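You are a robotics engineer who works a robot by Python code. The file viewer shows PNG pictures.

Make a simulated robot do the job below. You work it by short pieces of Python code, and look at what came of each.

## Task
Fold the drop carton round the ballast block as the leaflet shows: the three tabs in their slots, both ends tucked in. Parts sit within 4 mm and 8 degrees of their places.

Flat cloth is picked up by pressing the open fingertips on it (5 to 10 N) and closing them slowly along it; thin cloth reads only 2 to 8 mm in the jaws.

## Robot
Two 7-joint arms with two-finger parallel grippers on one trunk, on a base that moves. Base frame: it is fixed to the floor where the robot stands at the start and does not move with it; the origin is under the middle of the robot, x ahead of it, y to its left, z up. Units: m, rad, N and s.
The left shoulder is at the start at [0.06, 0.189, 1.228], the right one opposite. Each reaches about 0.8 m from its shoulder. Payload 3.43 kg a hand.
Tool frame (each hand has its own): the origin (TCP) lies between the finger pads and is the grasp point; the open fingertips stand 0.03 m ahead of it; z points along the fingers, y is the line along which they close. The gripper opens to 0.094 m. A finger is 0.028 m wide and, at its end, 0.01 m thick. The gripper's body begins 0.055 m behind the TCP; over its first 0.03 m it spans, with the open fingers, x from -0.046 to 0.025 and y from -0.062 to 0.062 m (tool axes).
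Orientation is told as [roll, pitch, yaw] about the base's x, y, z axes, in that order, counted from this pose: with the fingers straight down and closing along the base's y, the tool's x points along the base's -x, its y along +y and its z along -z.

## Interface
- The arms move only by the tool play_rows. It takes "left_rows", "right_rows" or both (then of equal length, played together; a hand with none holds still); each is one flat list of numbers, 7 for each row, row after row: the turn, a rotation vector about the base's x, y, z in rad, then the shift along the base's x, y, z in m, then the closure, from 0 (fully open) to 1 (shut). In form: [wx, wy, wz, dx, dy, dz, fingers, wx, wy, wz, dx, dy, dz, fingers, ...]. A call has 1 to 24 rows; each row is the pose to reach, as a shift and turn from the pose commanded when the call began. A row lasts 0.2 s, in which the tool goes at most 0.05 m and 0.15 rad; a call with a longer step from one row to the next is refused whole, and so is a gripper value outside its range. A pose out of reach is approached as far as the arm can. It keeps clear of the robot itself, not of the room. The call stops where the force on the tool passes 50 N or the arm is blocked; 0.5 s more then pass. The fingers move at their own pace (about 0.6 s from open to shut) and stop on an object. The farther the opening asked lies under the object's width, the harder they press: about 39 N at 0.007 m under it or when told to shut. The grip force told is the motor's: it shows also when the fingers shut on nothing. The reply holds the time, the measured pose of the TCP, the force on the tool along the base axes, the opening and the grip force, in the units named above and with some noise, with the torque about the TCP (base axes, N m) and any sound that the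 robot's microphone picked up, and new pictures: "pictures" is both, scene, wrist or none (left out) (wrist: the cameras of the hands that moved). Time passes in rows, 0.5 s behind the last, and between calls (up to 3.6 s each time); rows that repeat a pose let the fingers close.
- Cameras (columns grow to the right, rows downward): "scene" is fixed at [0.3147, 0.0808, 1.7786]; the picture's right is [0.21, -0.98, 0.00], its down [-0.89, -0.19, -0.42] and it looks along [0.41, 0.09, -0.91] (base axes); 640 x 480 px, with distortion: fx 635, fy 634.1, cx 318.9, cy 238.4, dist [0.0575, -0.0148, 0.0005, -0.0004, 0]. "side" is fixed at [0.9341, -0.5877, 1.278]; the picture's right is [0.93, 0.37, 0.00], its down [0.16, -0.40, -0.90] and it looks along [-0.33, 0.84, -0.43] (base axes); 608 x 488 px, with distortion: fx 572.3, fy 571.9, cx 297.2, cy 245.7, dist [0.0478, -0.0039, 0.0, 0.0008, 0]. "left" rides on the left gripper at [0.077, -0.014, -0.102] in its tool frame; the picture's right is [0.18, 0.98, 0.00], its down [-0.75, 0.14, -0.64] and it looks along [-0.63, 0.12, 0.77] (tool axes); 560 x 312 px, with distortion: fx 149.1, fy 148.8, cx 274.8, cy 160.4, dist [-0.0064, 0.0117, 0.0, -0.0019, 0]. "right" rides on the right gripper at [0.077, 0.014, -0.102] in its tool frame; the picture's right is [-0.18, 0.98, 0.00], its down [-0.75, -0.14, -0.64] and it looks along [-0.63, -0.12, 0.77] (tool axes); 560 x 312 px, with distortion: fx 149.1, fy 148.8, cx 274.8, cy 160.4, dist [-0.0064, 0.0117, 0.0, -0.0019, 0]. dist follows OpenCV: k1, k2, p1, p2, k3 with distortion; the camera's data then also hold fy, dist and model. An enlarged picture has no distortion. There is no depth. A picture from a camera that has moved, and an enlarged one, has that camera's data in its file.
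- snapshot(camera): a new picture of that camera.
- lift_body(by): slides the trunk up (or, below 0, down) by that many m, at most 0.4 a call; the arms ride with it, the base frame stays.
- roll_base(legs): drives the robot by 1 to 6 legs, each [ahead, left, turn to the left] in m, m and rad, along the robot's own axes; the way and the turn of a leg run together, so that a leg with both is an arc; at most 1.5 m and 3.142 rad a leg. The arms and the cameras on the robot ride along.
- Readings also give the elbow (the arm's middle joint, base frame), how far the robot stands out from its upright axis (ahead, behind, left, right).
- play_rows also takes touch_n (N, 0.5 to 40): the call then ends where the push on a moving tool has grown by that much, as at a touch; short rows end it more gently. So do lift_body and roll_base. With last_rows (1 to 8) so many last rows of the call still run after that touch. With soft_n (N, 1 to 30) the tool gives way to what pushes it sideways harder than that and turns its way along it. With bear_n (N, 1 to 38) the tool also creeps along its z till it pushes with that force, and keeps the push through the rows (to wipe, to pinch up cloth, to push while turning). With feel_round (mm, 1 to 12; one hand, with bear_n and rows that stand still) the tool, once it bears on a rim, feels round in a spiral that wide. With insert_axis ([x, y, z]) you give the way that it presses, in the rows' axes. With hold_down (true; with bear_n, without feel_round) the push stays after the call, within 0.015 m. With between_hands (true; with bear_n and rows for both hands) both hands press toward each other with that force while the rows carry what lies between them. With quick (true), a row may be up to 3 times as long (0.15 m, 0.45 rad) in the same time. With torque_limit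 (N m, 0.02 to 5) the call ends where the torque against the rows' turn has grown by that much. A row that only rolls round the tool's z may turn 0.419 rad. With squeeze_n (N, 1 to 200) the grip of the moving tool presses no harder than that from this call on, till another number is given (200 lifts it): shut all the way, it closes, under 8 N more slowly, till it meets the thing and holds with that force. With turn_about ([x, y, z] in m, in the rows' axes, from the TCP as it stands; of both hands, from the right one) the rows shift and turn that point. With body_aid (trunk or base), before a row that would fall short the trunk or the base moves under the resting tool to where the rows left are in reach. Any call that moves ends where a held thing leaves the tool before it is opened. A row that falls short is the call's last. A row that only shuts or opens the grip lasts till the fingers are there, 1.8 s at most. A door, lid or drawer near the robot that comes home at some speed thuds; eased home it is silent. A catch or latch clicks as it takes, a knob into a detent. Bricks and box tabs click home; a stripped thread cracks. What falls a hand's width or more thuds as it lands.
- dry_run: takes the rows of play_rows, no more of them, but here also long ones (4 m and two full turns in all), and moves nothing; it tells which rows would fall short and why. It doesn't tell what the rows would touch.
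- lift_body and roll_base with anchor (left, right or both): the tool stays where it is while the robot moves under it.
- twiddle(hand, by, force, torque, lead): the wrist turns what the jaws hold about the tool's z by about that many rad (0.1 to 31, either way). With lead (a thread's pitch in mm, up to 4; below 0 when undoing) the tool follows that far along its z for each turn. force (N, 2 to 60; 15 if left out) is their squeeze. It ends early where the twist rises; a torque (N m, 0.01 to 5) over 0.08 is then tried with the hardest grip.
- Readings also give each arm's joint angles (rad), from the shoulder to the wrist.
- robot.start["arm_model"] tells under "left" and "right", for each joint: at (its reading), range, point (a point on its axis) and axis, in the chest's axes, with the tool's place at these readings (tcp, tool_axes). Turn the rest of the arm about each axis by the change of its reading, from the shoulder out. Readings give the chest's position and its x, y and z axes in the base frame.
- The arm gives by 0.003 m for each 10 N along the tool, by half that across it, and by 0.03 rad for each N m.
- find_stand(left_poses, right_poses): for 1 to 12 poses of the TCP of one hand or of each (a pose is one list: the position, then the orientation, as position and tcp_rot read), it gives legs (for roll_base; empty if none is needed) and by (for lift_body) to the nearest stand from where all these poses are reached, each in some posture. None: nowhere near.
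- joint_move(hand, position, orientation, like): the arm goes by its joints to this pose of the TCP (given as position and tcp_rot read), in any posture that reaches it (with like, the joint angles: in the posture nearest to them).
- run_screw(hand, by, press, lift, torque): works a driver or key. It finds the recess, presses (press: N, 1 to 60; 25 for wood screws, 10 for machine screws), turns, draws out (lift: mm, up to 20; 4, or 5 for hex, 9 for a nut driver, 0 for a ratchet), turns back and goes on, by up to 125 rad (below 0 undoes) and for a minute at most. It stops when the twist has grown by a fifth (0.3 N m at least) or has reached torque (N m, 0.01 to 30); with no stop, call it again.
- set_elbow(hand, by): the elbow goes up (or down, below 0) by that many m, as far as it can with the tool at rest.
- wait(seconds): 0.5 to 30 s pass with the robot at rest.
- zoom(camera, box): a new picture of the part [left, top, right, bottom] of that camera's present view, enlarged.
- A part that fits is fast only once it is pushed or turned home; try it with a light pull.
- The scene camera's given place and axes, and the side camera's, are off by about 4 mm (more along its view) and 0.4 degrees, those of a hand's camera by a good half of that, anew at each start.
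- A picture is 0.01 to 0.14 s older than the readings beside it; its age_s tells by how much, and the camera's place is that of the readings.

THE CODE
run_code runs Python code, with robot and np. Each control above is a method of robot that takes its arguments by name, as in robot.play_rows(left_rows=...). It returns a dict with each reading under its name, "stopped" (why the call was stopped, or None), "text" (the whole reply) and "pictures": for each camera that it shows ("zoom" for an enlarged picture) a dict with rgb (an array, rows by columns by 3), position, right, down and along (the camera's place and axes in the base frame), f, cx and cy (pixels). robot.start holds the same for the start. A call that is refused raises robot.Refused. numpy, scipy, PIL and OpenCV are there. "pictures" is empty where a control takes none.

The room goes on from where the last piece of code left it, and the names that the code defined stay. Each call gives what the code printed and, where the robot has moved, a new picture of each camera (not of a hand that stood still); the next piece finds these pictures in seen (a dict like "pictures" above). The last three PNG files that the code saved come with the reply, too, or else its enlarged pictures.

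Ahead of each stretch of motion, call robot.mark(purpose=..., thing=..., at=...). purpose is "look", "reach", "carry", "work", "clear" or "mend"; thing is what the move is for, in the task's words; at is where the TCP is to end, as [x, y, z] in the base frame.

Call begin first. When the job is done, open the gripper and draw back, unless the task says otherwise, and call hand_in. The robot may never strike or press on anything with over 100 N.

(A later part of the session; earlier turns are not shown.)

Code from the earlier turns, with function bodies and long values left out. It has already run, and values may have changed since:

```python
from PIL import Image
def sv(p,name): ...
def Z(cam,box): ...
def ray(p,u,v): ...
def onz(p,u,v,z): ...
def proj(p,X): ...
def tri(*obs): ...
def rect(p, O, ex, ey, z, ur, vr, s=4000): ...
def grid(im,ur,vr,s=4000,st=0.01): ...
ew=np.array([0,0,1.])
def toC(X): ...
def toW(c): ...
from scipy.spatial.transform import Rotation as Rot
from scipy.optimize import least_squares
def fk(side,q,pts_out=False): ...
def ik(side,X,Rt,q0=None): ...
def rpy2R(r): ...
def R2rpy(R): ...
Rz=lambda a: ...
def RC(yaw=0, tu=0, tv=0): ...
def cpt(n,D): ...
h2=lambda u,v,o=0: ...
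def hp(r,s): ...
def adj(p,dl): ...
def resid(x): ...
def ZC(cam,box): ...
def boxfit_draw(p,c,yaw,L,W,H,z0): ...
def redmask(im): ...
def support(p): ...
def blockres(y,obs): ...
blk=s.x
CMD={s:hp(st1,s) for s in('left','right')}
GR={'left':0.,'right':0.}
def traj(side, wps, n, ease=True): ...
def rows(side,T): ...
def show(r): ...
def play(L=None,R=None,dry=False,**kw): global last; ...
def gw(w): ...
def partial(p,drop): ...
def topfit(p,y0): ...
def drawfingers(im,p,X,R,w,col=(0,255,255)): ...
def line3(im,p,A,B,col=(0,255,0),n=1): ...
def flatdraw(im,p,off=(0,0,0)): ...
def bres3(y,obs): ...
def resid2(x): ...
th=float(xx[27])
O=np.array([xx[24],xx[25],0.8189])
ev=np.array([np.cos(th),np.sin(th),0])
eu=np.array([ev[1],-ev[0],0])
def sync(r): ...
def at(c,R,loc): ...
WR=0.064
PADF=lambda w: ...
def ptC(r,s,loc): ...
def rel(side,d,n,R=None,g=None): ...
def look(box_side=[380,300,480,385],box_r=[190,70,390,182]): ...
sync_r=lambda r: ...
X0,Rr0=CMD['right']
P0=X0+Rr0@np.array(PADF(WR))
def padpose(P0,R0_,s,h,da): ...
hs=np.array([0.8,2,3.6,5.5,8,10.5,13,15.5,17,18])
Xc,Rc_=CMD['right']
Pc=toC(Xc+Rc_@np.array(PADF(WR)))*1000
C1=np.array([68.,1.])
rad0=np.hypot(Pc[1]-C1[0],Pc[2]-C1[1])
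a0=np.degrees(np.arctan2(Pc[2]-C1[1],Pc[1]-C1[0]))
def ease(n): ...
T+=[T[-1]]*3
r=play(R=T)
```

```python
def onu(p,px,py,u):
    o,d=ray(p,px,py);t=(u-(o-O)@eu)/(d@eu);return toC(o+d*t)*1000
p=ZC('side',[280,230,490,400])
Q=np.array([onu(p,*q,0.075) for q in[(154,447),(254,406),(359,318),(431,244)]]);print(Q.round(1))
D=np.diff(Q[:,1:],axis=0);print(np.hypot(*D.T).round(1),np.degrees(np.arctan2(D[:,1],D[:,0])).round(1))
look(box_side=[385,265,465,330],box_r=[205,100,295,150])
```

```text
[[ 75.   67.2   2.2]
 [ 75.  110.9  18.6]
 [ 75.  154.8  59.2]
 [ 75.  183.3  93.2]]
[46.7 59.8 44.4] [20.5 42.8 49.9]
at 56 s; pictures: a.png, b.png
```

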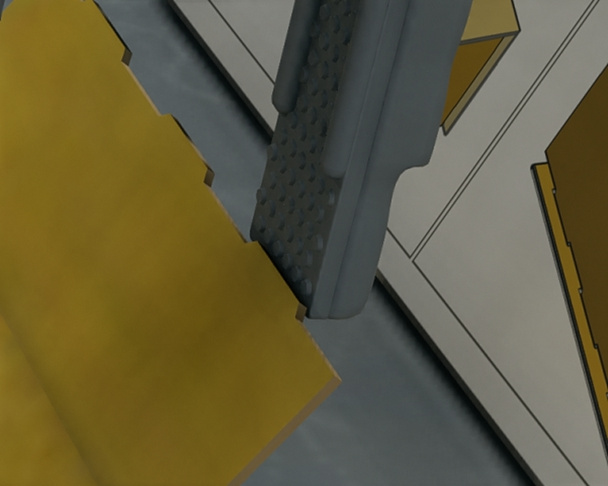

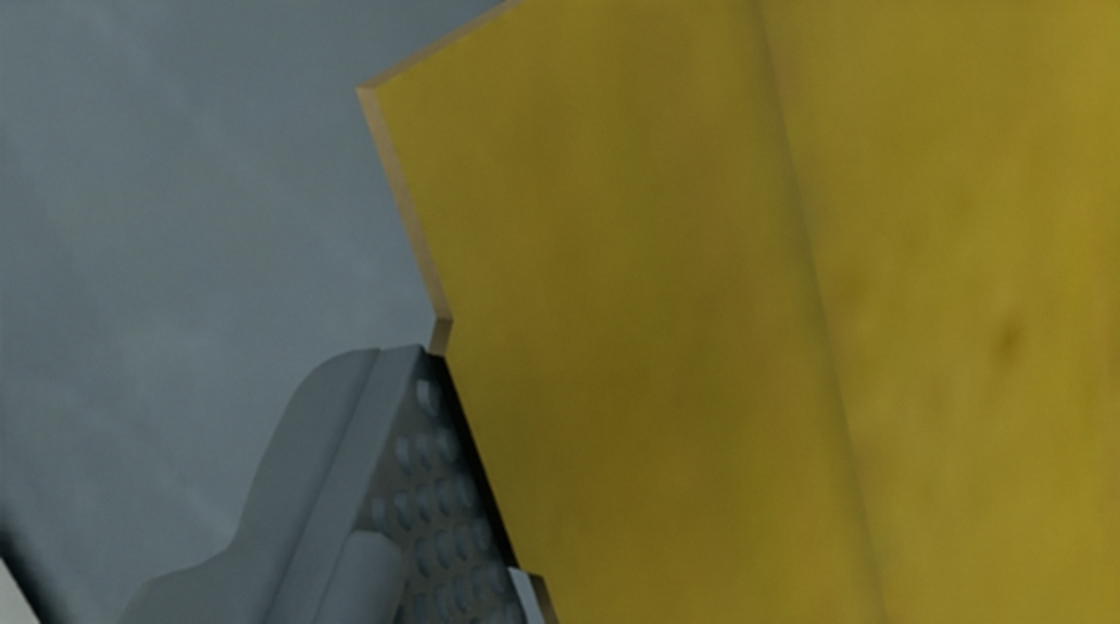

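```python
CMD['left']=hp(r,'left')
RL=RC(90,-40);EDG=(-0.014,0,0.030)
Xl=toC(CMD['left'][0]);g1=gw(0.062)
T0=[(toW(Xl+[0,0,0.001]),RC(90),g1)]
GRs=GR['left'];GR['left']=g1
T1=traj('left',[(toW(Xl+[-0.02,-0.001,0.02]),RC(90),g1),(toW([-0.075,0.039,0.07]),RC(90,-10),g1),(at([-0.104,0.039,0.035],RL,EDG),RL,g1),(at([-0.104,0.039,0.012],RL,EDG),RL,g1)],16)
GR['left']=GRs
T1=[(a,b,(g1 if i<9 else 1.0)) for i,(a,b,c) in enumerate(T1)]
for a,b,c in T1: print((toC(a+b@np.array([0.014,0,0.03]))*1000).round(0),round(c,2),end=' | ')
play(L=T0+T1,dry=True)
```

```text
[ 7. 39. 20.] 0.34 | [-3. 39. 29.] 0.34 | [-16.  39.  34.] 0.34 | [-34.  39.  39.] 0.34 | [-52.  39.  42.] 0.34 | [-60.  39.  44.] 0.34 | [-66.  39.  45.] 0.34 | [-71.  39.  46.] 0.34 | [-75.  39.  48.] 0.34 | [-79.  39.  49.] 1.0 | [-81.  39.  50.] 1.0 | [-82.  39.  51.] 1.0 | [-83.  39.  52.] 1.0 | [-83.  39.  53.] 1.0 | [-83.  39.  43.] 1.0 | [-83.  39.  30.] 1.0 | every row is in reach
at 56 s; pictures: scene, side
```

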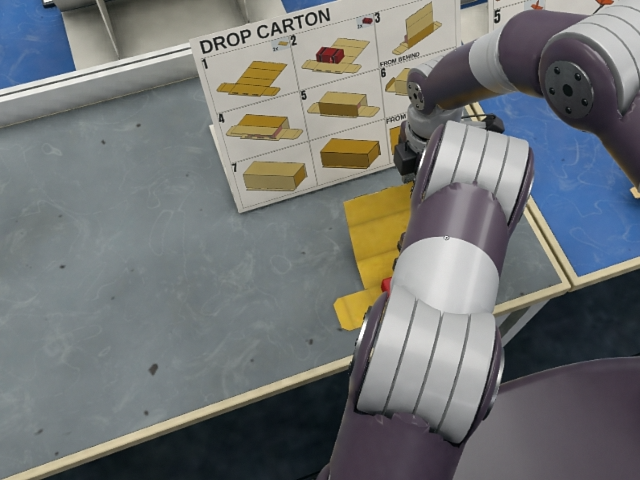

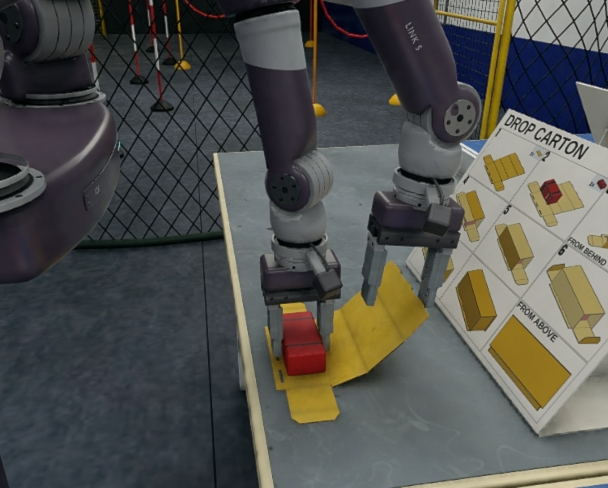

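```python
robot.mark(purpose='clear',thing='ballast block',at=list(toW(Xl+[-0.03,0,0.036])))
RR=CMD['left'][1]
T=[(toW(Xl+[0,0,0.001]),RR,0.6),(toW(Xl+[0,0,0.002]),RR,0.6),(toW(Xl+[0,0,0.0025]),RR,gw(0.064)),(toW(Xl+[0,0,0.003]),RR,gw(0.064))]
T+=[(toW(Xl+d),RR,gw(0.064)) for d in([0,0,0.007],[-0.002,0,0.014],[-0.007,0,0.022],[-0.015,0,0.030],[-0.024,0,0.036],[-0.03,0,0.039])]
r=play(L=T)
print('pad edge',ptC(r,'right',PADF(r['right_width'])))
p=ZC('side',[255,250,465,430]);sv(p,'a.png')
```

```text
stopped: None  t 58.6
left C [-28.2  41.1  76.3] cmd [-30.   39.6  79.5] rerr 0.4 F [-0.3 -0.1 -0.8] w 0.0641 0.0 q [-0.586, 0.75, 0.536, 1.63, 0.003, 0.223, 2.159]
right C [ 43.4 155.2 126.7] cmd [ 42.7 157.  126.2] rerr 0.1 F [-0.3  0.9  1. ] w 0.0639 0.8 q [-0.23, 0.89, 0.284, 1.389, 0.042, 0.707, -1.377]
  | left joints allow a turn about the tool's z of: [5.061, -0.698]
pad edge [ 43.38310008 182.84409294  92.67281664]
at 59 s; pictures: scene, left, side, a.png
```

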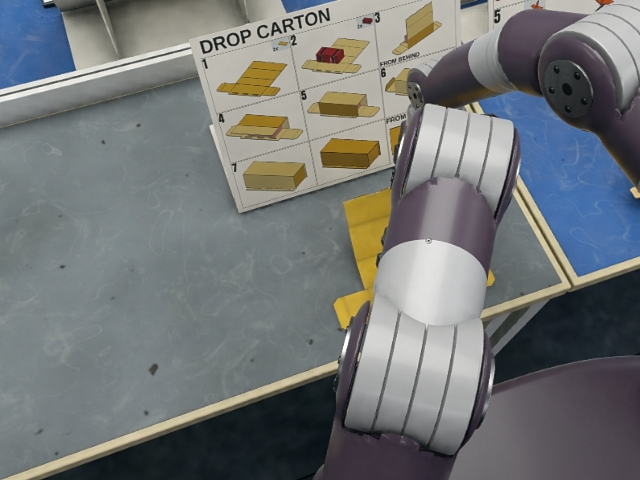

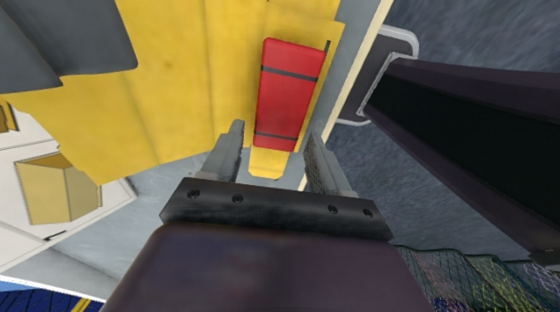

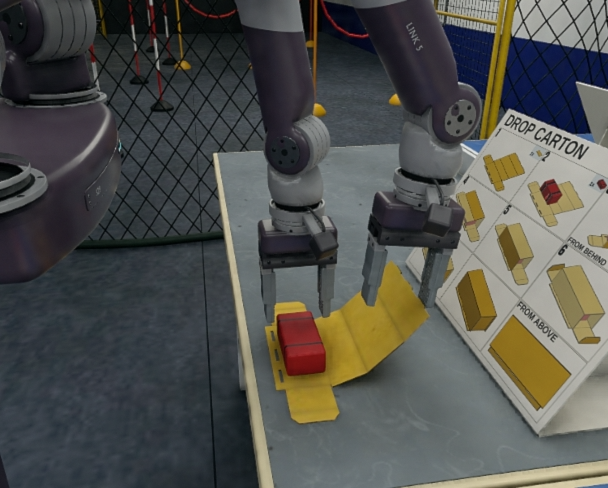

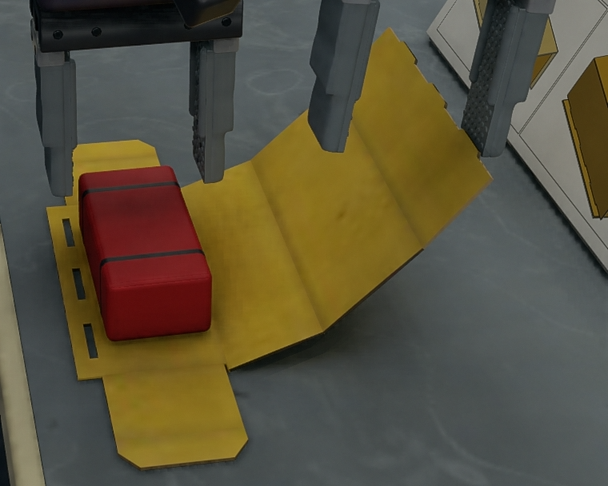

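```python
pl=ZC('left',[150,10,410,180]);pd=ZC('side',[255,295,385,430])
for nm,obs in(('left',[(pl,support(pl))]),('side',[(pd,support(pd))])):
    s4=least_squares(lambda y:bres3([y[0],y[1],0.8208,y[2]],obs),list(toW([0,0.039,0])[:2])+[th+np.pi/2],x_scale=0.001,loss='soft_l1')
    print(nm,toC([*s4.x[:2],0.82])*1000,np.degrees(s4.x[2]-th),np.sqrt(np.mean(s4.fun**2)))
Image.fromarray(flatdraw(pl['rgb'].copy(),pl)).resize((1120,624),Image.BICUBIC).save('a.png')
Image.fromarray(flatdraw(pd['rgb'].copy(),pd)).resize((1216,972),Image.BICUBIC).save('b.png')
```

```text
left [ 0.27587115 39.37031811  1.1       ] 90.03344038071698 0.7355049252638947
side [-0.28913803 39.35296649  1.1       ] 90.20336268189044 1.3936521431333646
at 59 s; pictures: a.png, b.png
```

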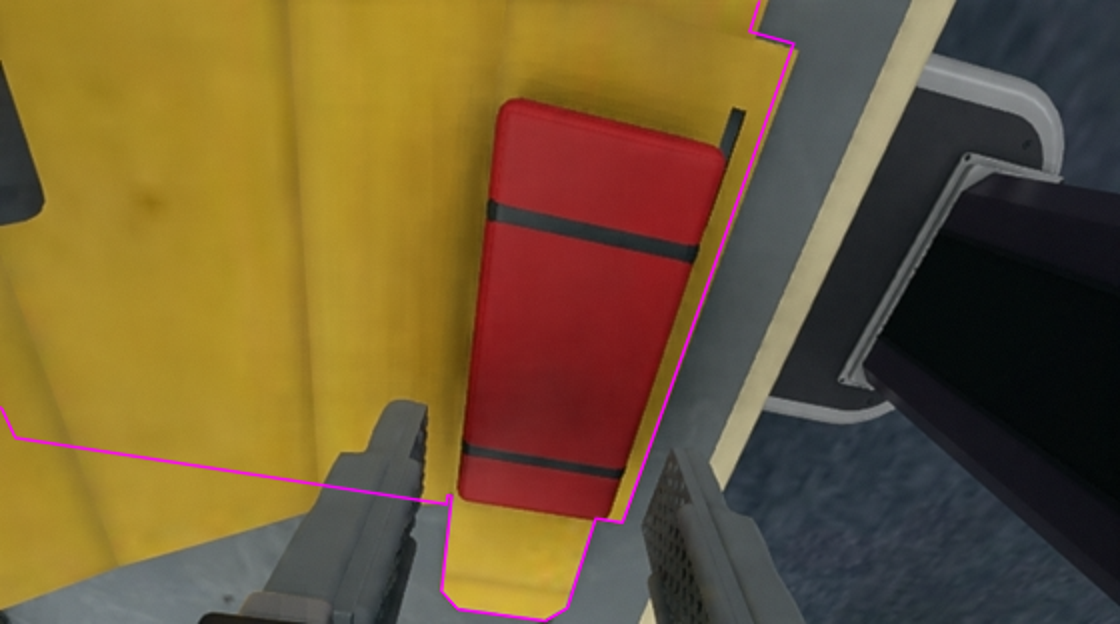

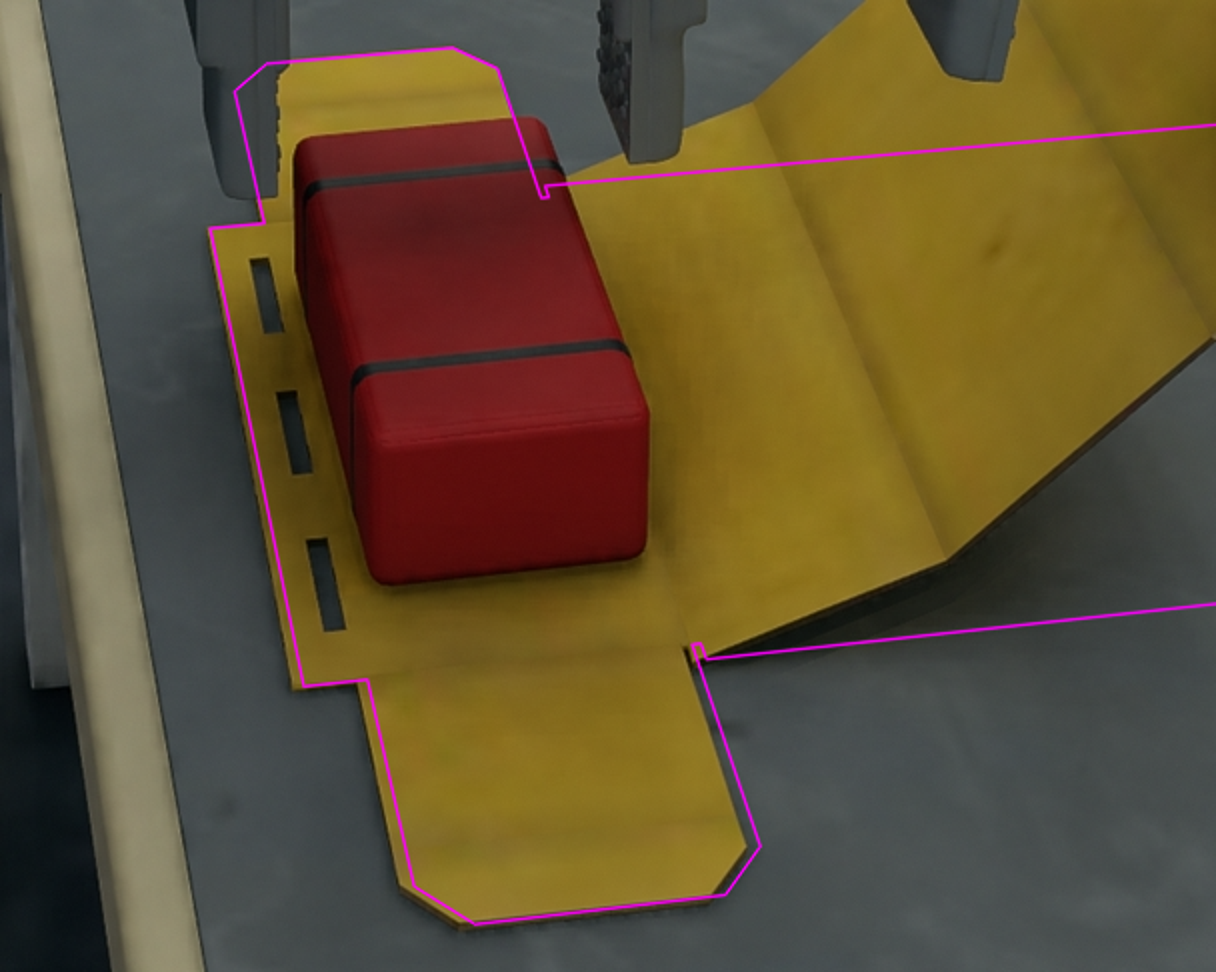

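```python
sync(r)
robot.mark(purpose='reach',thing='drop carton (hold its left end down)',at=list(at([-0.104,0.039,0.003],RL,EDG)))
g1=gw(0.064)
T1=traj('left',[(toW([-0.08,0.039,0.075]),RC(90,-12),g1),(at([-0.104,0.039,0.032],RL,EDG),RL,g1),(at([-0.104,0.039,0.011],RL,EDG),RL,g1)],14)
T1=[(a,b,(g1 if i<5 else 1.0)) for i,(a,b,c) in enumerate(T1)]
r=play(L=T1)
e=ptC(r,'left',EDG)/1000;print(e)
r=play(L=rel('left',[-0.104-e[0],0.039-e[1],-0.001-e[2]],6),touch_n=4)
print(ptC(r,'left',EDG),ptC(r,'right',PADF(WR)))
```

```text
stopped: None  t 62.6
left C [-114.3   37.6   39.5] cmd [-112.6   39.    43. ] rerr 0.2 F [ 0.2 -0.1  1. ] w 0.0 30.1 q [0.047, 0.506, 1.475, 0.942, 1.278, 0.731, 0.325]
right C [ 41.4 156.8 124.9] cmd [ 43.4 155.2 126.7] rerr 0.0 F [1.  1.4 0.8] w 0.0639 0.8 q [-0.23, 0.89, 0.297, 1.379, 0.042, 0.705, -1.377]
  | left joints allow a turn about the tool's z of: [3.316, -3.142]
[-0.10576445  0.03768277  0.00750151]
stopped: stopped in row 6 (left hand): the force on the tool changed by as much as was asked; the commanded pose now lies on the row's line, as far along as the tool got  t 64.2
left C [-112.8   37.5   34.7] cmd [-112.8   37.5   34.7] rerr 0.0 F [ 0.2 -0.4 -0.1] w 0.0 30.4 q [0.044, 0.527, 1.473, 0.927, 1.286, 0.73, 0.319]
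right C [ 41.4 156.8 124.8] cmd [ 43.4 155.2 126.7] rerr 0.0 F [-0.3  0.2 -0.4] w 0.0643 0.5 q [-0.23, 0.89, 0.297, 1.379, 0.042, 0.705, -1.377]
  | left joints allow a turn about the tool's z of: [3.316, -3.142]
  | stopped in row 6 (left hand): the force on the tool changed by as much as was asked; the commanded pose now lies on the row's line, as far along as the tool got
[-104.34096987   37.52884465    2.70151365] [ 41.39326103 184.43653456  90.76608713]
at 64 s; pictures: scene, left, side
```

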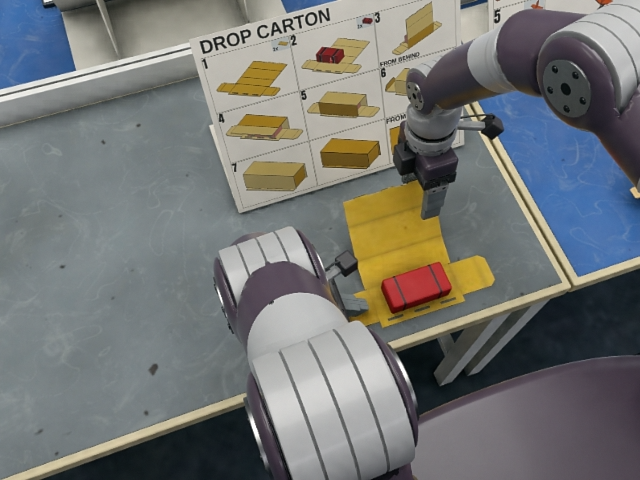

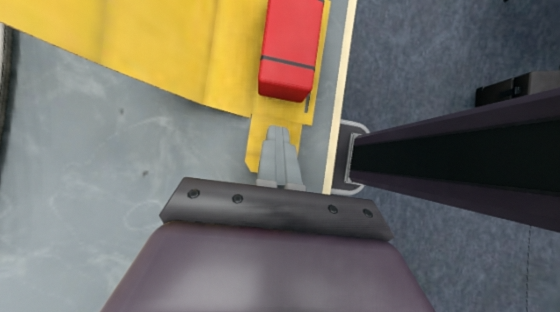

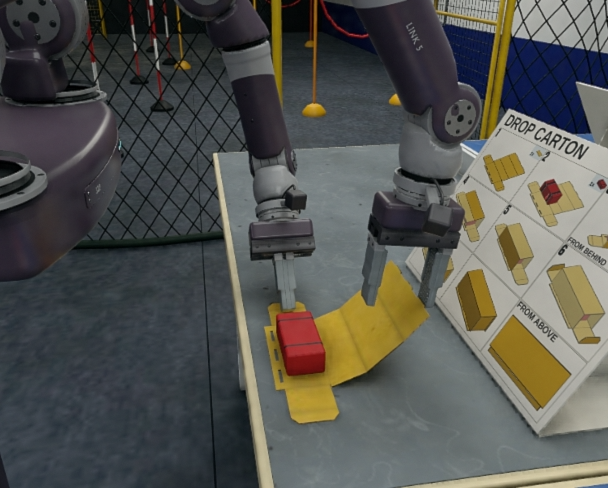

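```python
robot.mark(purpose='work',thing='drop carton (hold its left end down)',at=list(CMD['left'][0]))
T=rel('left',[0,0,-0.003],2);T+=[T[-1]]*2
r=play(L=T)
sync_r(r)
Rn=lambda a:RC(90,0,a)
wp=[(168,108,7),(148,121,7),(131,125,6),(120,121,4),(115,113,3)]
T=traj('right',[(at([0.0425,v/1000,w/1000],Rn(a),PADF(WR)),Rn(a),GR['right']) for v,w,a in wp],14);T+=[T[-1]]*2
play(R=T,dry=True)
robot.mark(purpose='work',thing='back wall of the drop carton',at=list(T[-1][0]))
r=play(R=T)
print('pad edge',ptC(r,'right',PADF(r['right_width'])))
p=ZC('side',[255,200,465,430]);sv(p,'a.png')
```

```text
stopped: None  t 65.1
left C [-112.8   37.6   34.4] cmd [-112.8   37.5   31.7] rerr 0.3 F [ 1.  -0.3  6. ] w 0.0 30.0 q [0.045, 0.534, 1.47, 0.922, 1.286, 0.735, 0.318]
right C [ 41.5 156.6 125. ] cmd [ 43.4 155.2 126.7] rerr 0.3 F [0.4 1.6 0.8] w 0.0642 0.7 q [-0.23, 0.89, 0.295, 1.379, 0.044, 0.707, -1.377]
  | left_mean force: [0.37, -1.39, 6.07]
  | right_mean force: [1.05, 0.42, 0.35]
  | left joints allow a turn about the tool's z of: [3.316, -3.142]
every row is in reach
stopped: None  t 68.4
left C [-112.8   37.6   34.4] cmd [-112.8   37.5   31.7] rerr 0.3 F [ 1.8 -0.5  4.8] w 0.0 29.9 q [0.045, 0.536, 1.47, 0.922, 1.285, 0.735, 0.319]
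right C [ 43.3  84.9 146.6] cmd [ 42.5  84.6 144.6] rerr 0.6 F [0.8 0.6 3.3] w 0.0643 0.9 q [-0.281, 0.595, 0.447, 1.731, 0.037, 0.407, -1.323]
  | left_mean force: [0.19, -1.46, 5.19]
  | right_mean force: [1.57, 0.45, 3.05]
  | right joints allow a turn about the tool's z of: [4.189, -1.571]
pad edge [ 43.29950903 115.77318724 115.24584781]
at 68 s; pictures: scene, right, side, a.png
```

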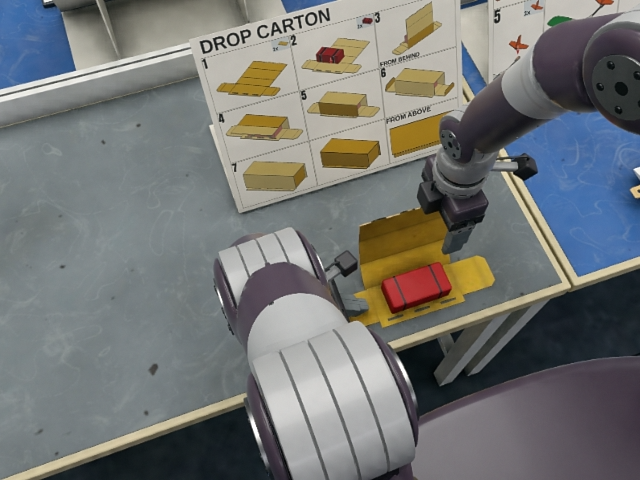

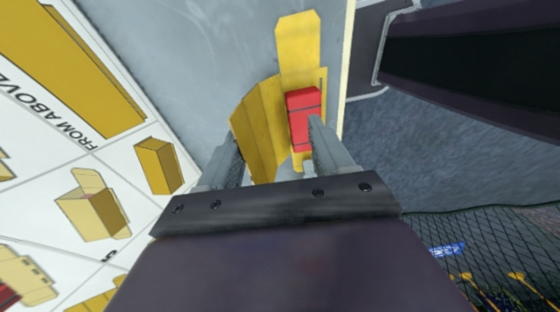

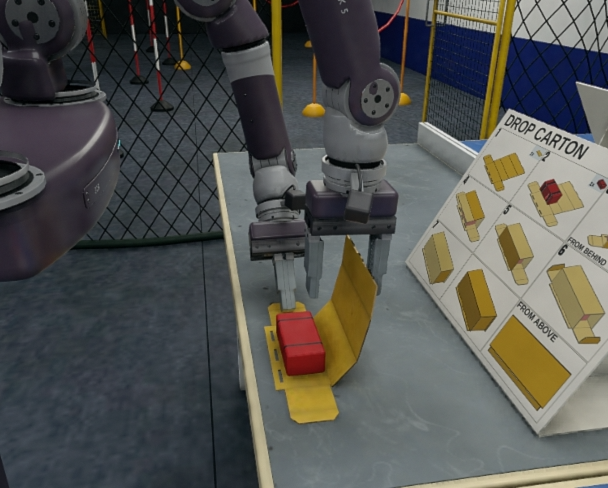

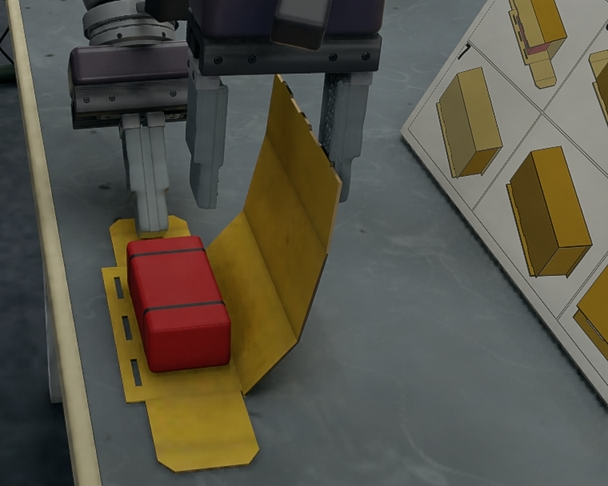

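```python
def chain(p,pts,u=0.075):
    Q=np.array([onu(p,*q,u) for q in pts]);D=np.diff(Q[:,1:],axis=0);a=np.degrees(np.unwrap(np.arctan2(D[:,1],D[:,0])))
    print(Q[:,1:].round(1).tolist(),'len',np.hypot(*D.T).round(1),'abs',a.round(1),'creases',np.diff(np.r_[0,a]).round(1))
chain(p,[(243,393),(296,341),(328,252),(339,182)])
look(box_side=[335,245,415,310],box_r=[205,60,345,140])
```

```text
[[65.6, 3.5], [95.9, 36.9], [111.6, 95.5], [115.3, 139.8]] len [45.1 60.7 44.4] abs [47.8 75.  85.3] creases [47.8 27.2 10.3]
at 68 s; pictures: a.png, b.png
```

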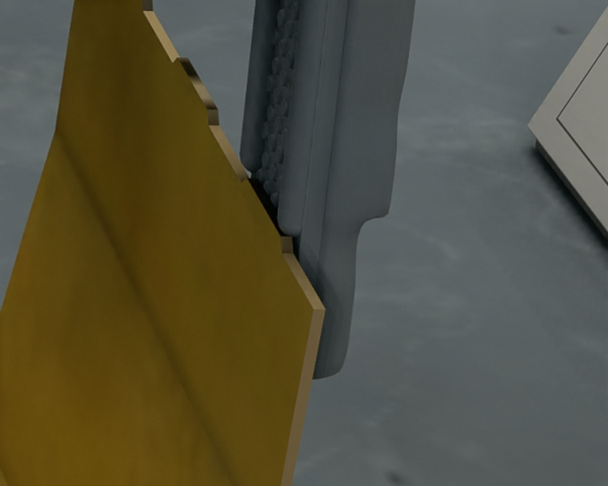

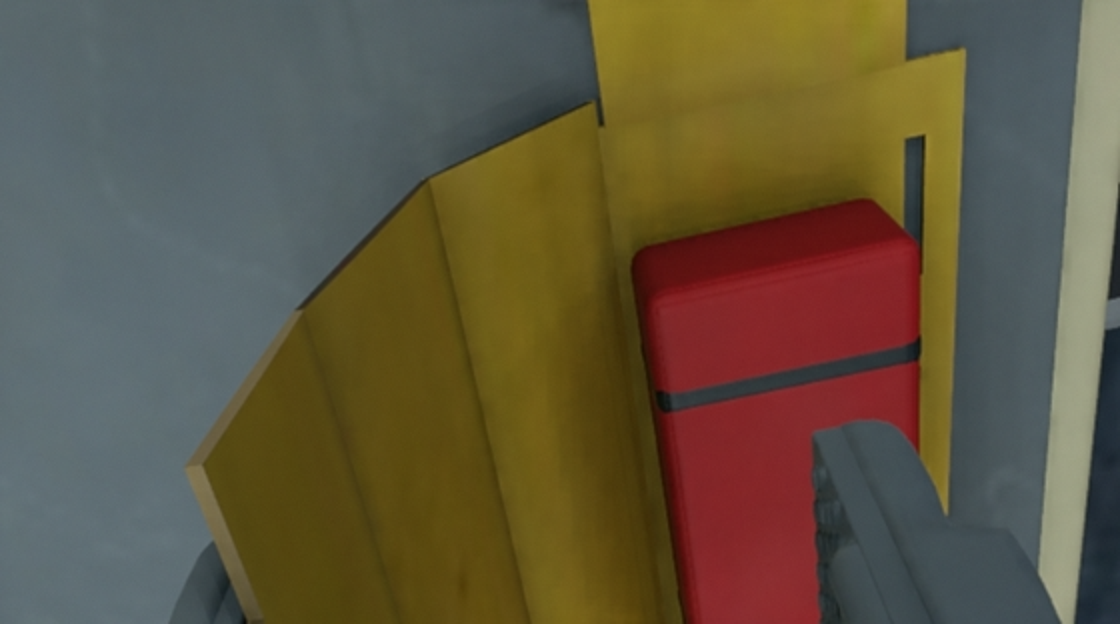

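```python
LEN=np.array([46.3,60.0,44.4]);C1=np.array([66.5,2.0])
def chainpts(t,C1=None):
    a=np.radians(np.cumsum(t));P=[np.array(globals()['C1'] if C1 is None else C1,float)]
    for l,b in zip(LEN,a): P.append(P[-1]+l*np.array([np.cos(b),np.sin(b)]))
    return np.array(P),a
def onfront(t,d):
    P,a=chainpts(t);b=a[2];return P[2]+d*np.array([np.cos(b),np.sin(b)])+2*np.array([np.sin(b),-np.cos(b)])
print(onfront((47.8,27.2,10.3),20))
wp=[((56,28,9),1),((66,30,8),-1),((78,34,8),-4),((87,42,8),-7)]
T=traj('right',[(at(np.r_[42.5,onfront(t,20)]/1000,Rn(a),PADF(WR)),Rn(a),GR['right']) for t,a in wp],12);T+=[T[-1]]*3
play(R=T,dry=True)
robot.mark(purpose='work',thing='back wall of the drop carton',at=list(T[-1][0]))
r=play(R=T)
print('pad edge',ptC(r,'right',PADF(r['right_width'])))
p=ZC('side',[215,200,425,430]);sv(p,'a.png')
pr=ZC('right',[130,20,430,190]);Image.fromarray(pr['rgb']).resize((1120,624),Image.BICUBIC).save('b.png')
```

```text
[116.76185094 114.0236731 ]
every row is in reach
stopped: None  t 72.1
left C [-112.8   37.6   34.5] cmd [-112.8   37.5   31.7] rerr 0.1 F [ 0.5 -0.1  4.6] w 0.0 29.9 q [0.045, 0.538, 1.466, 0.92, 1.285, 0.735, 0.321]
right C [ 42.4 -16.2 136. ] cmd [ 42.5 -17.5 135.8] rerr 0.3 F [-1.  -0.5  0.6] w 0.0643 0.2 q [-0.431, -0.012, 1.189, 1.768, -0.55, 0.096, -0.59]
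  | left_mean force: [0.26, -1.32, 5.16]
  | right_mean force: [0.13, 0.25, 1.03]
  | right joints allow a turn about the tool's z of: [4.014, -4.712]
pad edge [ 42.33856745  19.46604722 110.24256872]
at 72 s; pictures: scene, right, side, a.png, b.png
```

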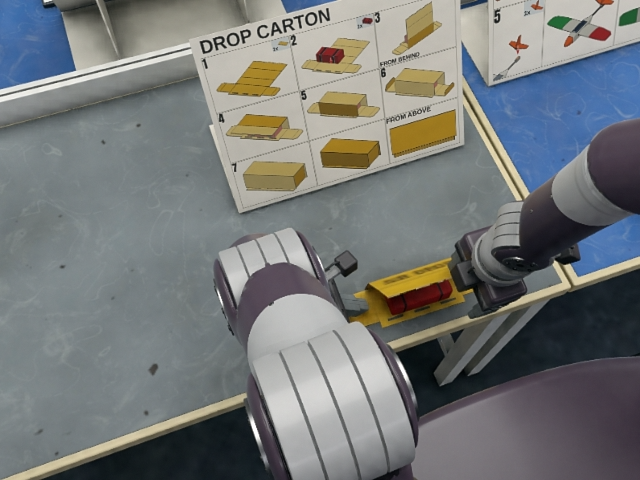

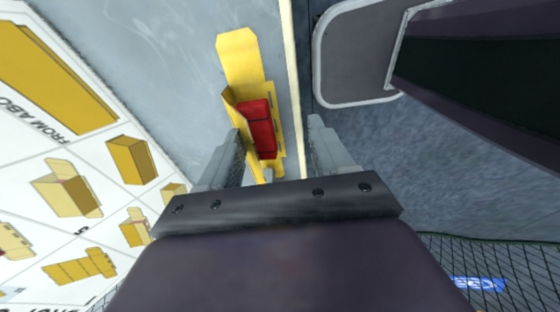

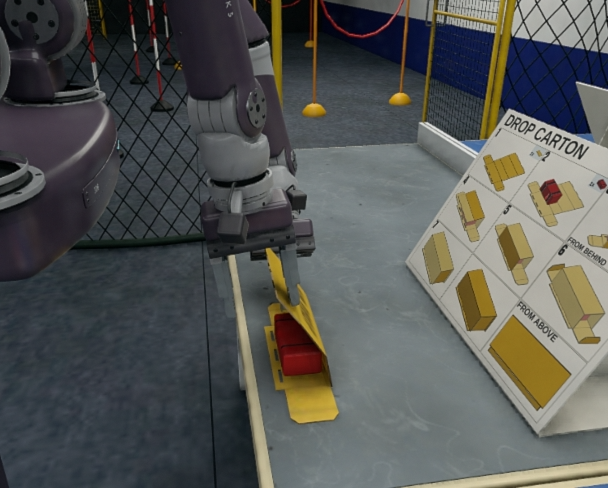

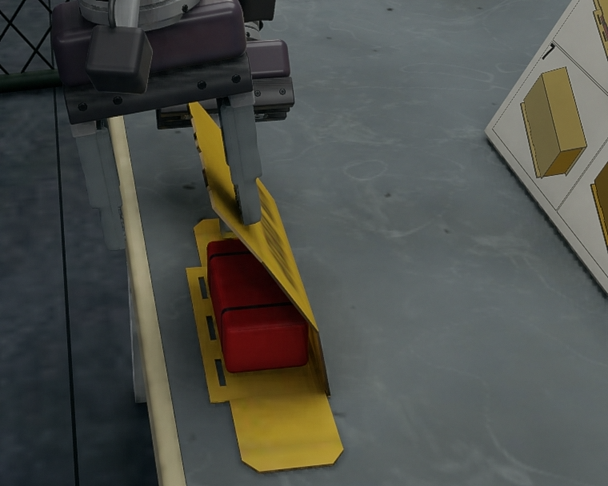

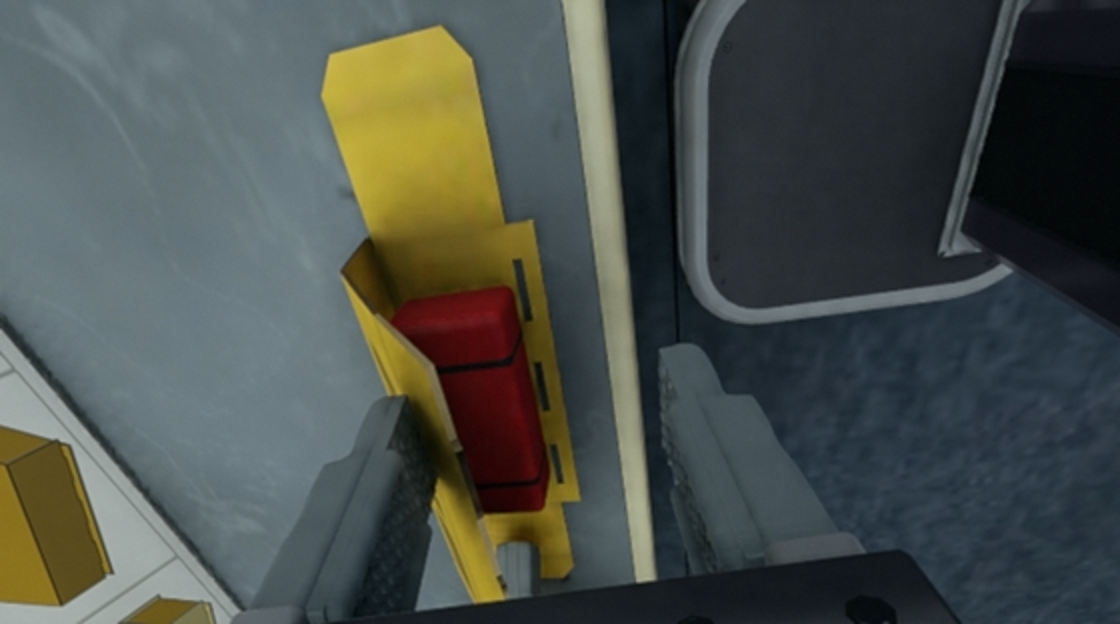

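```python
chain(p,[(327,393),(315,331),(253,256),(212,207)])
pd=ZC('side',[255,295,385,430])
Image.fromarray(flatdraw(boxfit_draw(pd,s4.x[:2],s4.x[2],*blk[3:6],0.8208),pd)).resize((1216,972),Image.BICUBIC).save('a.png')
pl=ZC('left',[190,0,380,140])
Image.fromarray(flatdraw(boxfit_draw(pl,s4.x[:2],s4.x[2],*blk[3:6],0.8208),pl)).resize((1120,624),Image.BICUBIC).save('b.png')
```

```text
[[65.4, 3.5], [57.3, 48.5], [21.8, 102.4], [-0.0, 135.3]] len [45.7 64.5 39.5] abs [100.2 123.3 123.6] creases [100.2  23.2   0.3]
at 72 s; pictures: a.png, b.png
```

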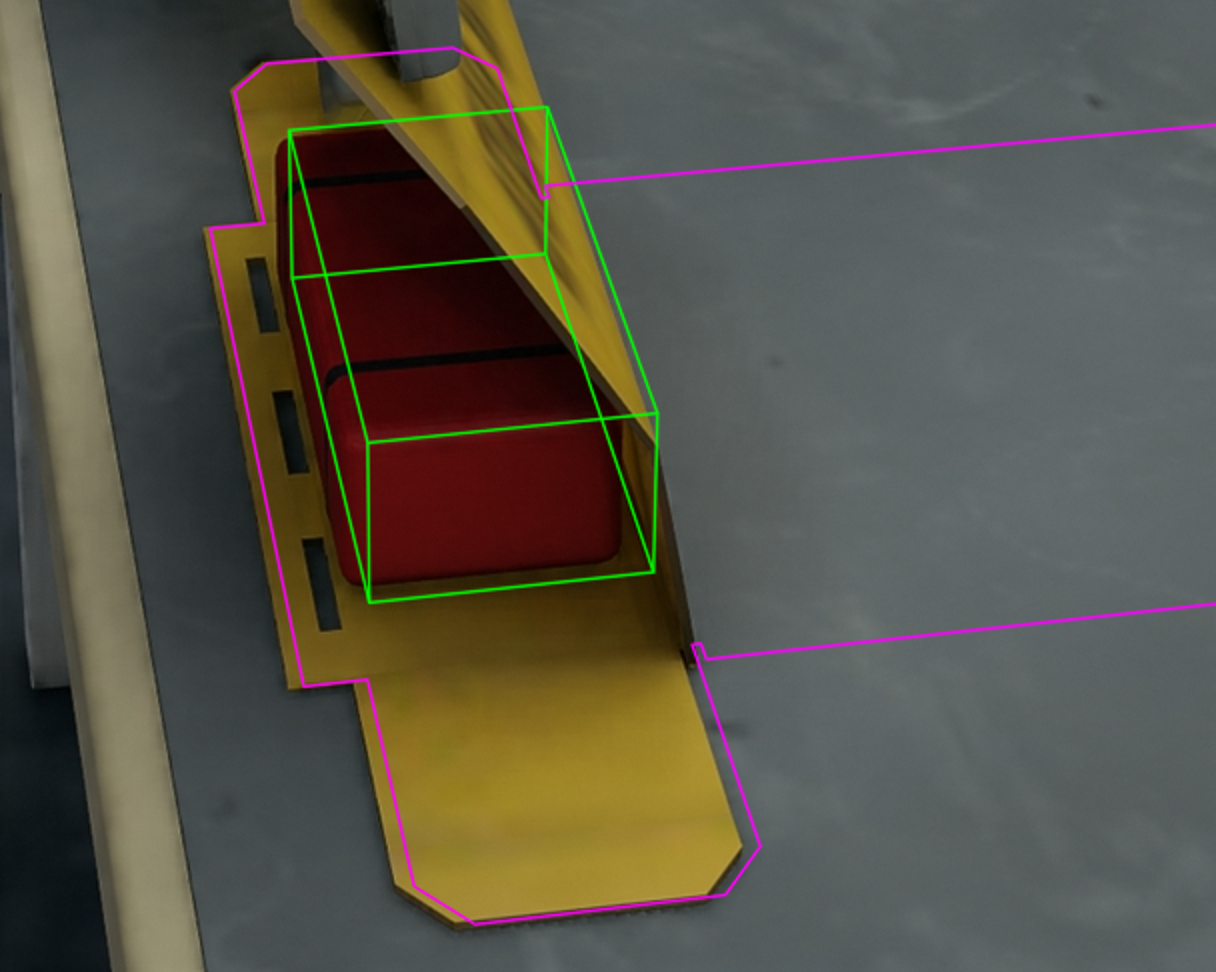

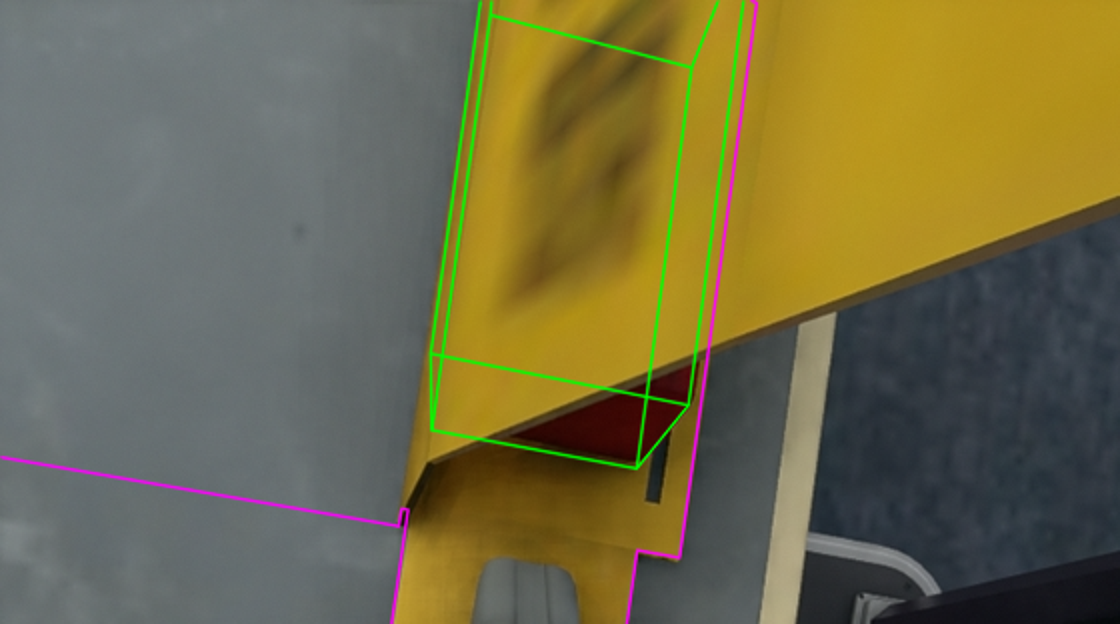

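```python
TIP=(0,0,0.030);RL2=RC(90,-50);go=gw(0.078)
Xl=toC(CMD['left'][0]+CMD['left'][1]@np.array(TIP));print(Xl)
GR['left']=go
T=traj('left',[(at([-0.094,0.0385,0.019],RC(90,-42),TIP),RC(90,-42),go),(at([-0.088,0.039,0.022],RC(90,-49),TIP),RC(90,-49),go)],4)
T[0]=(T[0][0],T[0][1],1.0)
play(L=T,dry=True)
robot.mark(purpose='mend',thing='ballast block',at=list(at([-0.034,0.0395,0.018],RL2,TIP)))
r=play(L=T);print(ptC(r,'left',TIP))
CMD['left']=hp(r,'left')
T=traj('left',[(at([-0.06,0.0395,0.020],RL2,TIP),RL2,go),(at([-0.034,0.0395,0.018],RL2,TIP),RL2,go)],8)
play(L=T,dry=True)
if r['left_width']>0.075:
    r=play(L=T,touch_n=4);print(ptC(r,'left',TIP),ptC(r,'right',PADF(WR)))
pd=ZC('side',[255,295,385,430]);sv(pd,'a.png')
pl=ZC('left',[170,40,390,180]);Image.fromarray(pl['rgb']).resize((1120,624),Image.BICUBIC).save('b.png')
```

```text
[-0.09359719  0.03751897  0.00867766]
every row is in reach
stopped: None  t 73.2
left C [-110.8   39.1   42.8] cmd [-110.6   39.    41.7] rerr 0.2 F [-0.   0.1 -0.3] w 0.078 0.1 q [0.112, 0.614, 1.449, 0.867, 1.286, 0.895, 0.267]
right C [ 42.4 -15.8 135.9] cmd [ 42.5 -17.5 135.8] rerr 0.3 F [0.4 0.9 0.3] w 0.0643 0.0 q [-0.433, -0.016, 1.19, 1.768, -0.552, 0.098, -0.588]
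  | left joints allow a turn about the tool's z of: [3.316, -3.142]
[-88.24776651  39.05885415  23.04563189]
every row is in reach
stopped: None  t 75.7
left C [-56.   39.9  38. ] cmd [-57.   39.5  37.3] rerr 0.4 F [-0.5  0.7  0. ] w 0.078 0.0 q [-0.058, 0.642, 1.463, 0.829, 1.463, 0.876, 0.269]
right C [ 42.4 -16.  135.9] cmd [ 42.5 -17.5 135.8] rerr 0.3 F [-0.6  1.2  0.2] w 0.0643 0.0 q [-0.433, -0.014, 1.189, 1.768, -0.552, 0.096, -0.588]
  | left joints allow a turn about the tool's z of: [3.316, -3.142]
[-33.04905428  40.0270057   18.67815278] [ 42.51331463  19.53986295 110.123713  ]
at 76 s; pictures: scene, left, side, a.png, b.png
```

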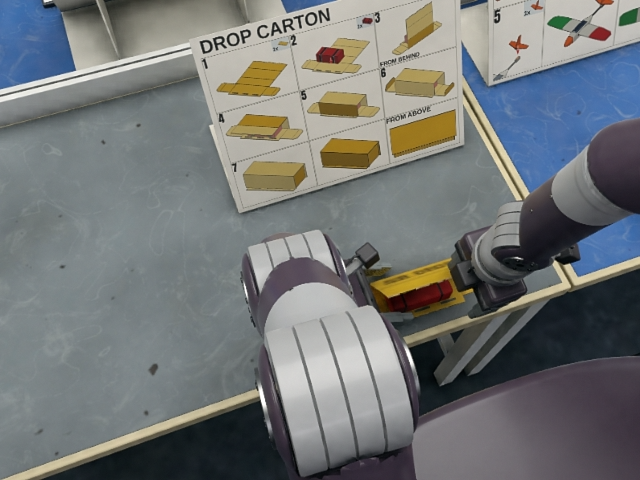

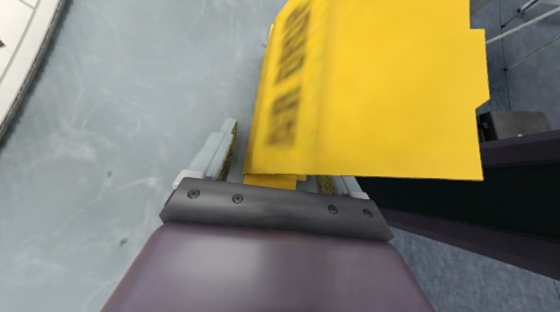

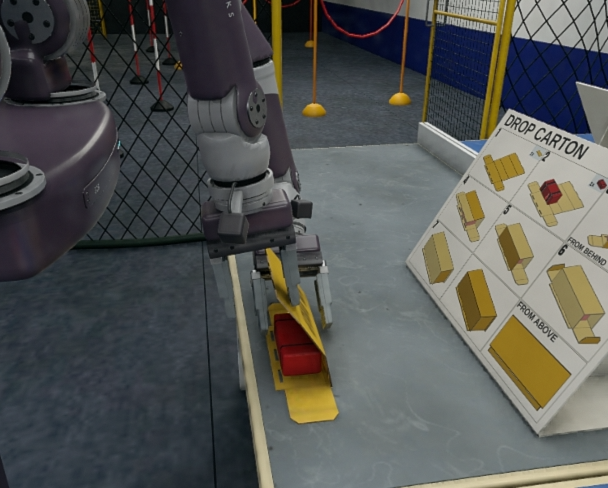

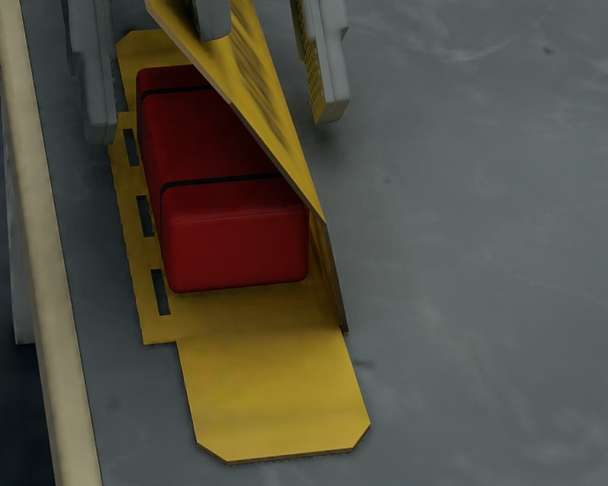

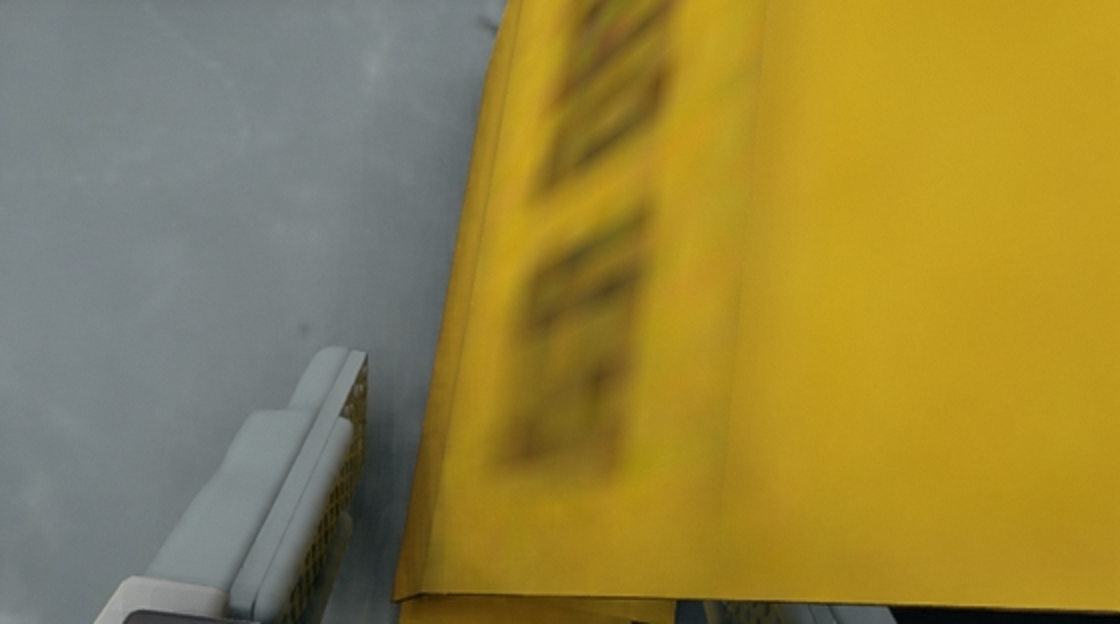

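```python
robot.mark(purpose='mend',thing='ballast block',at=list(CMD['left'][0]))
X,R=CMD['left'];X=X+0.0004*ev
T=[(X,R,gw(w)) for w in(0.070,0.063,0.0595,0.056)]
r=play(L=T);print(ptC(r,'left',TIP),ptC(r,'right',PADF(WR)))
pd=ZC('side',[255,295,385,430])
Image.fromarray(flatdraw(boxfit_draw(pd,s4.x[:2],s4.x[2],*blk[3:6],0.8208),pd)).resize((1216,972),Image.BICUBIC).save('a.png')
pr=ZC('right',[190,20,340,180]);
Image.fromarray(flatdraw(boxfit_draw(pr,s4.x[:2],s4.x[2],*blk[3:6],0.8208),pr)).resize((1680,936),Image.BICUBIC).save('b.png')
```

```text
stopped: None  t 77.2
left C [-55.7  40.   38.4] cmd [-57.   39.9  37.3] rerr 0.3 F [ 0.9 -0.8 -0.5] w 0.057 3.0 q [-0.058, 0.642, 1.459, 0.831, 1.459, 0.876, 0.274]
right C [ 42.5 -15.7 135.9] cmd [ 42.5 -17.5 135.8] rerr 0.4 F [-0.5  0.8  2. ] w 0.0643 0.2 q [-0.433, -0.016, 1.19, 1.768, -0.552, 0.098, -0.588]
  | left_mean force: [-0.55, -0.28, -0.84]
  | right_mean force: [0.33, 0.41, 0.44]
  | left joints allow a turn about the tool's z of: [3.316, -3.142]
[-32.79351353  39.98262108  19.05535834] [ 42.64181103  19.79728343 110.12377744]
at 77 s; pictures: scene, left, side, a.png, b.png
```

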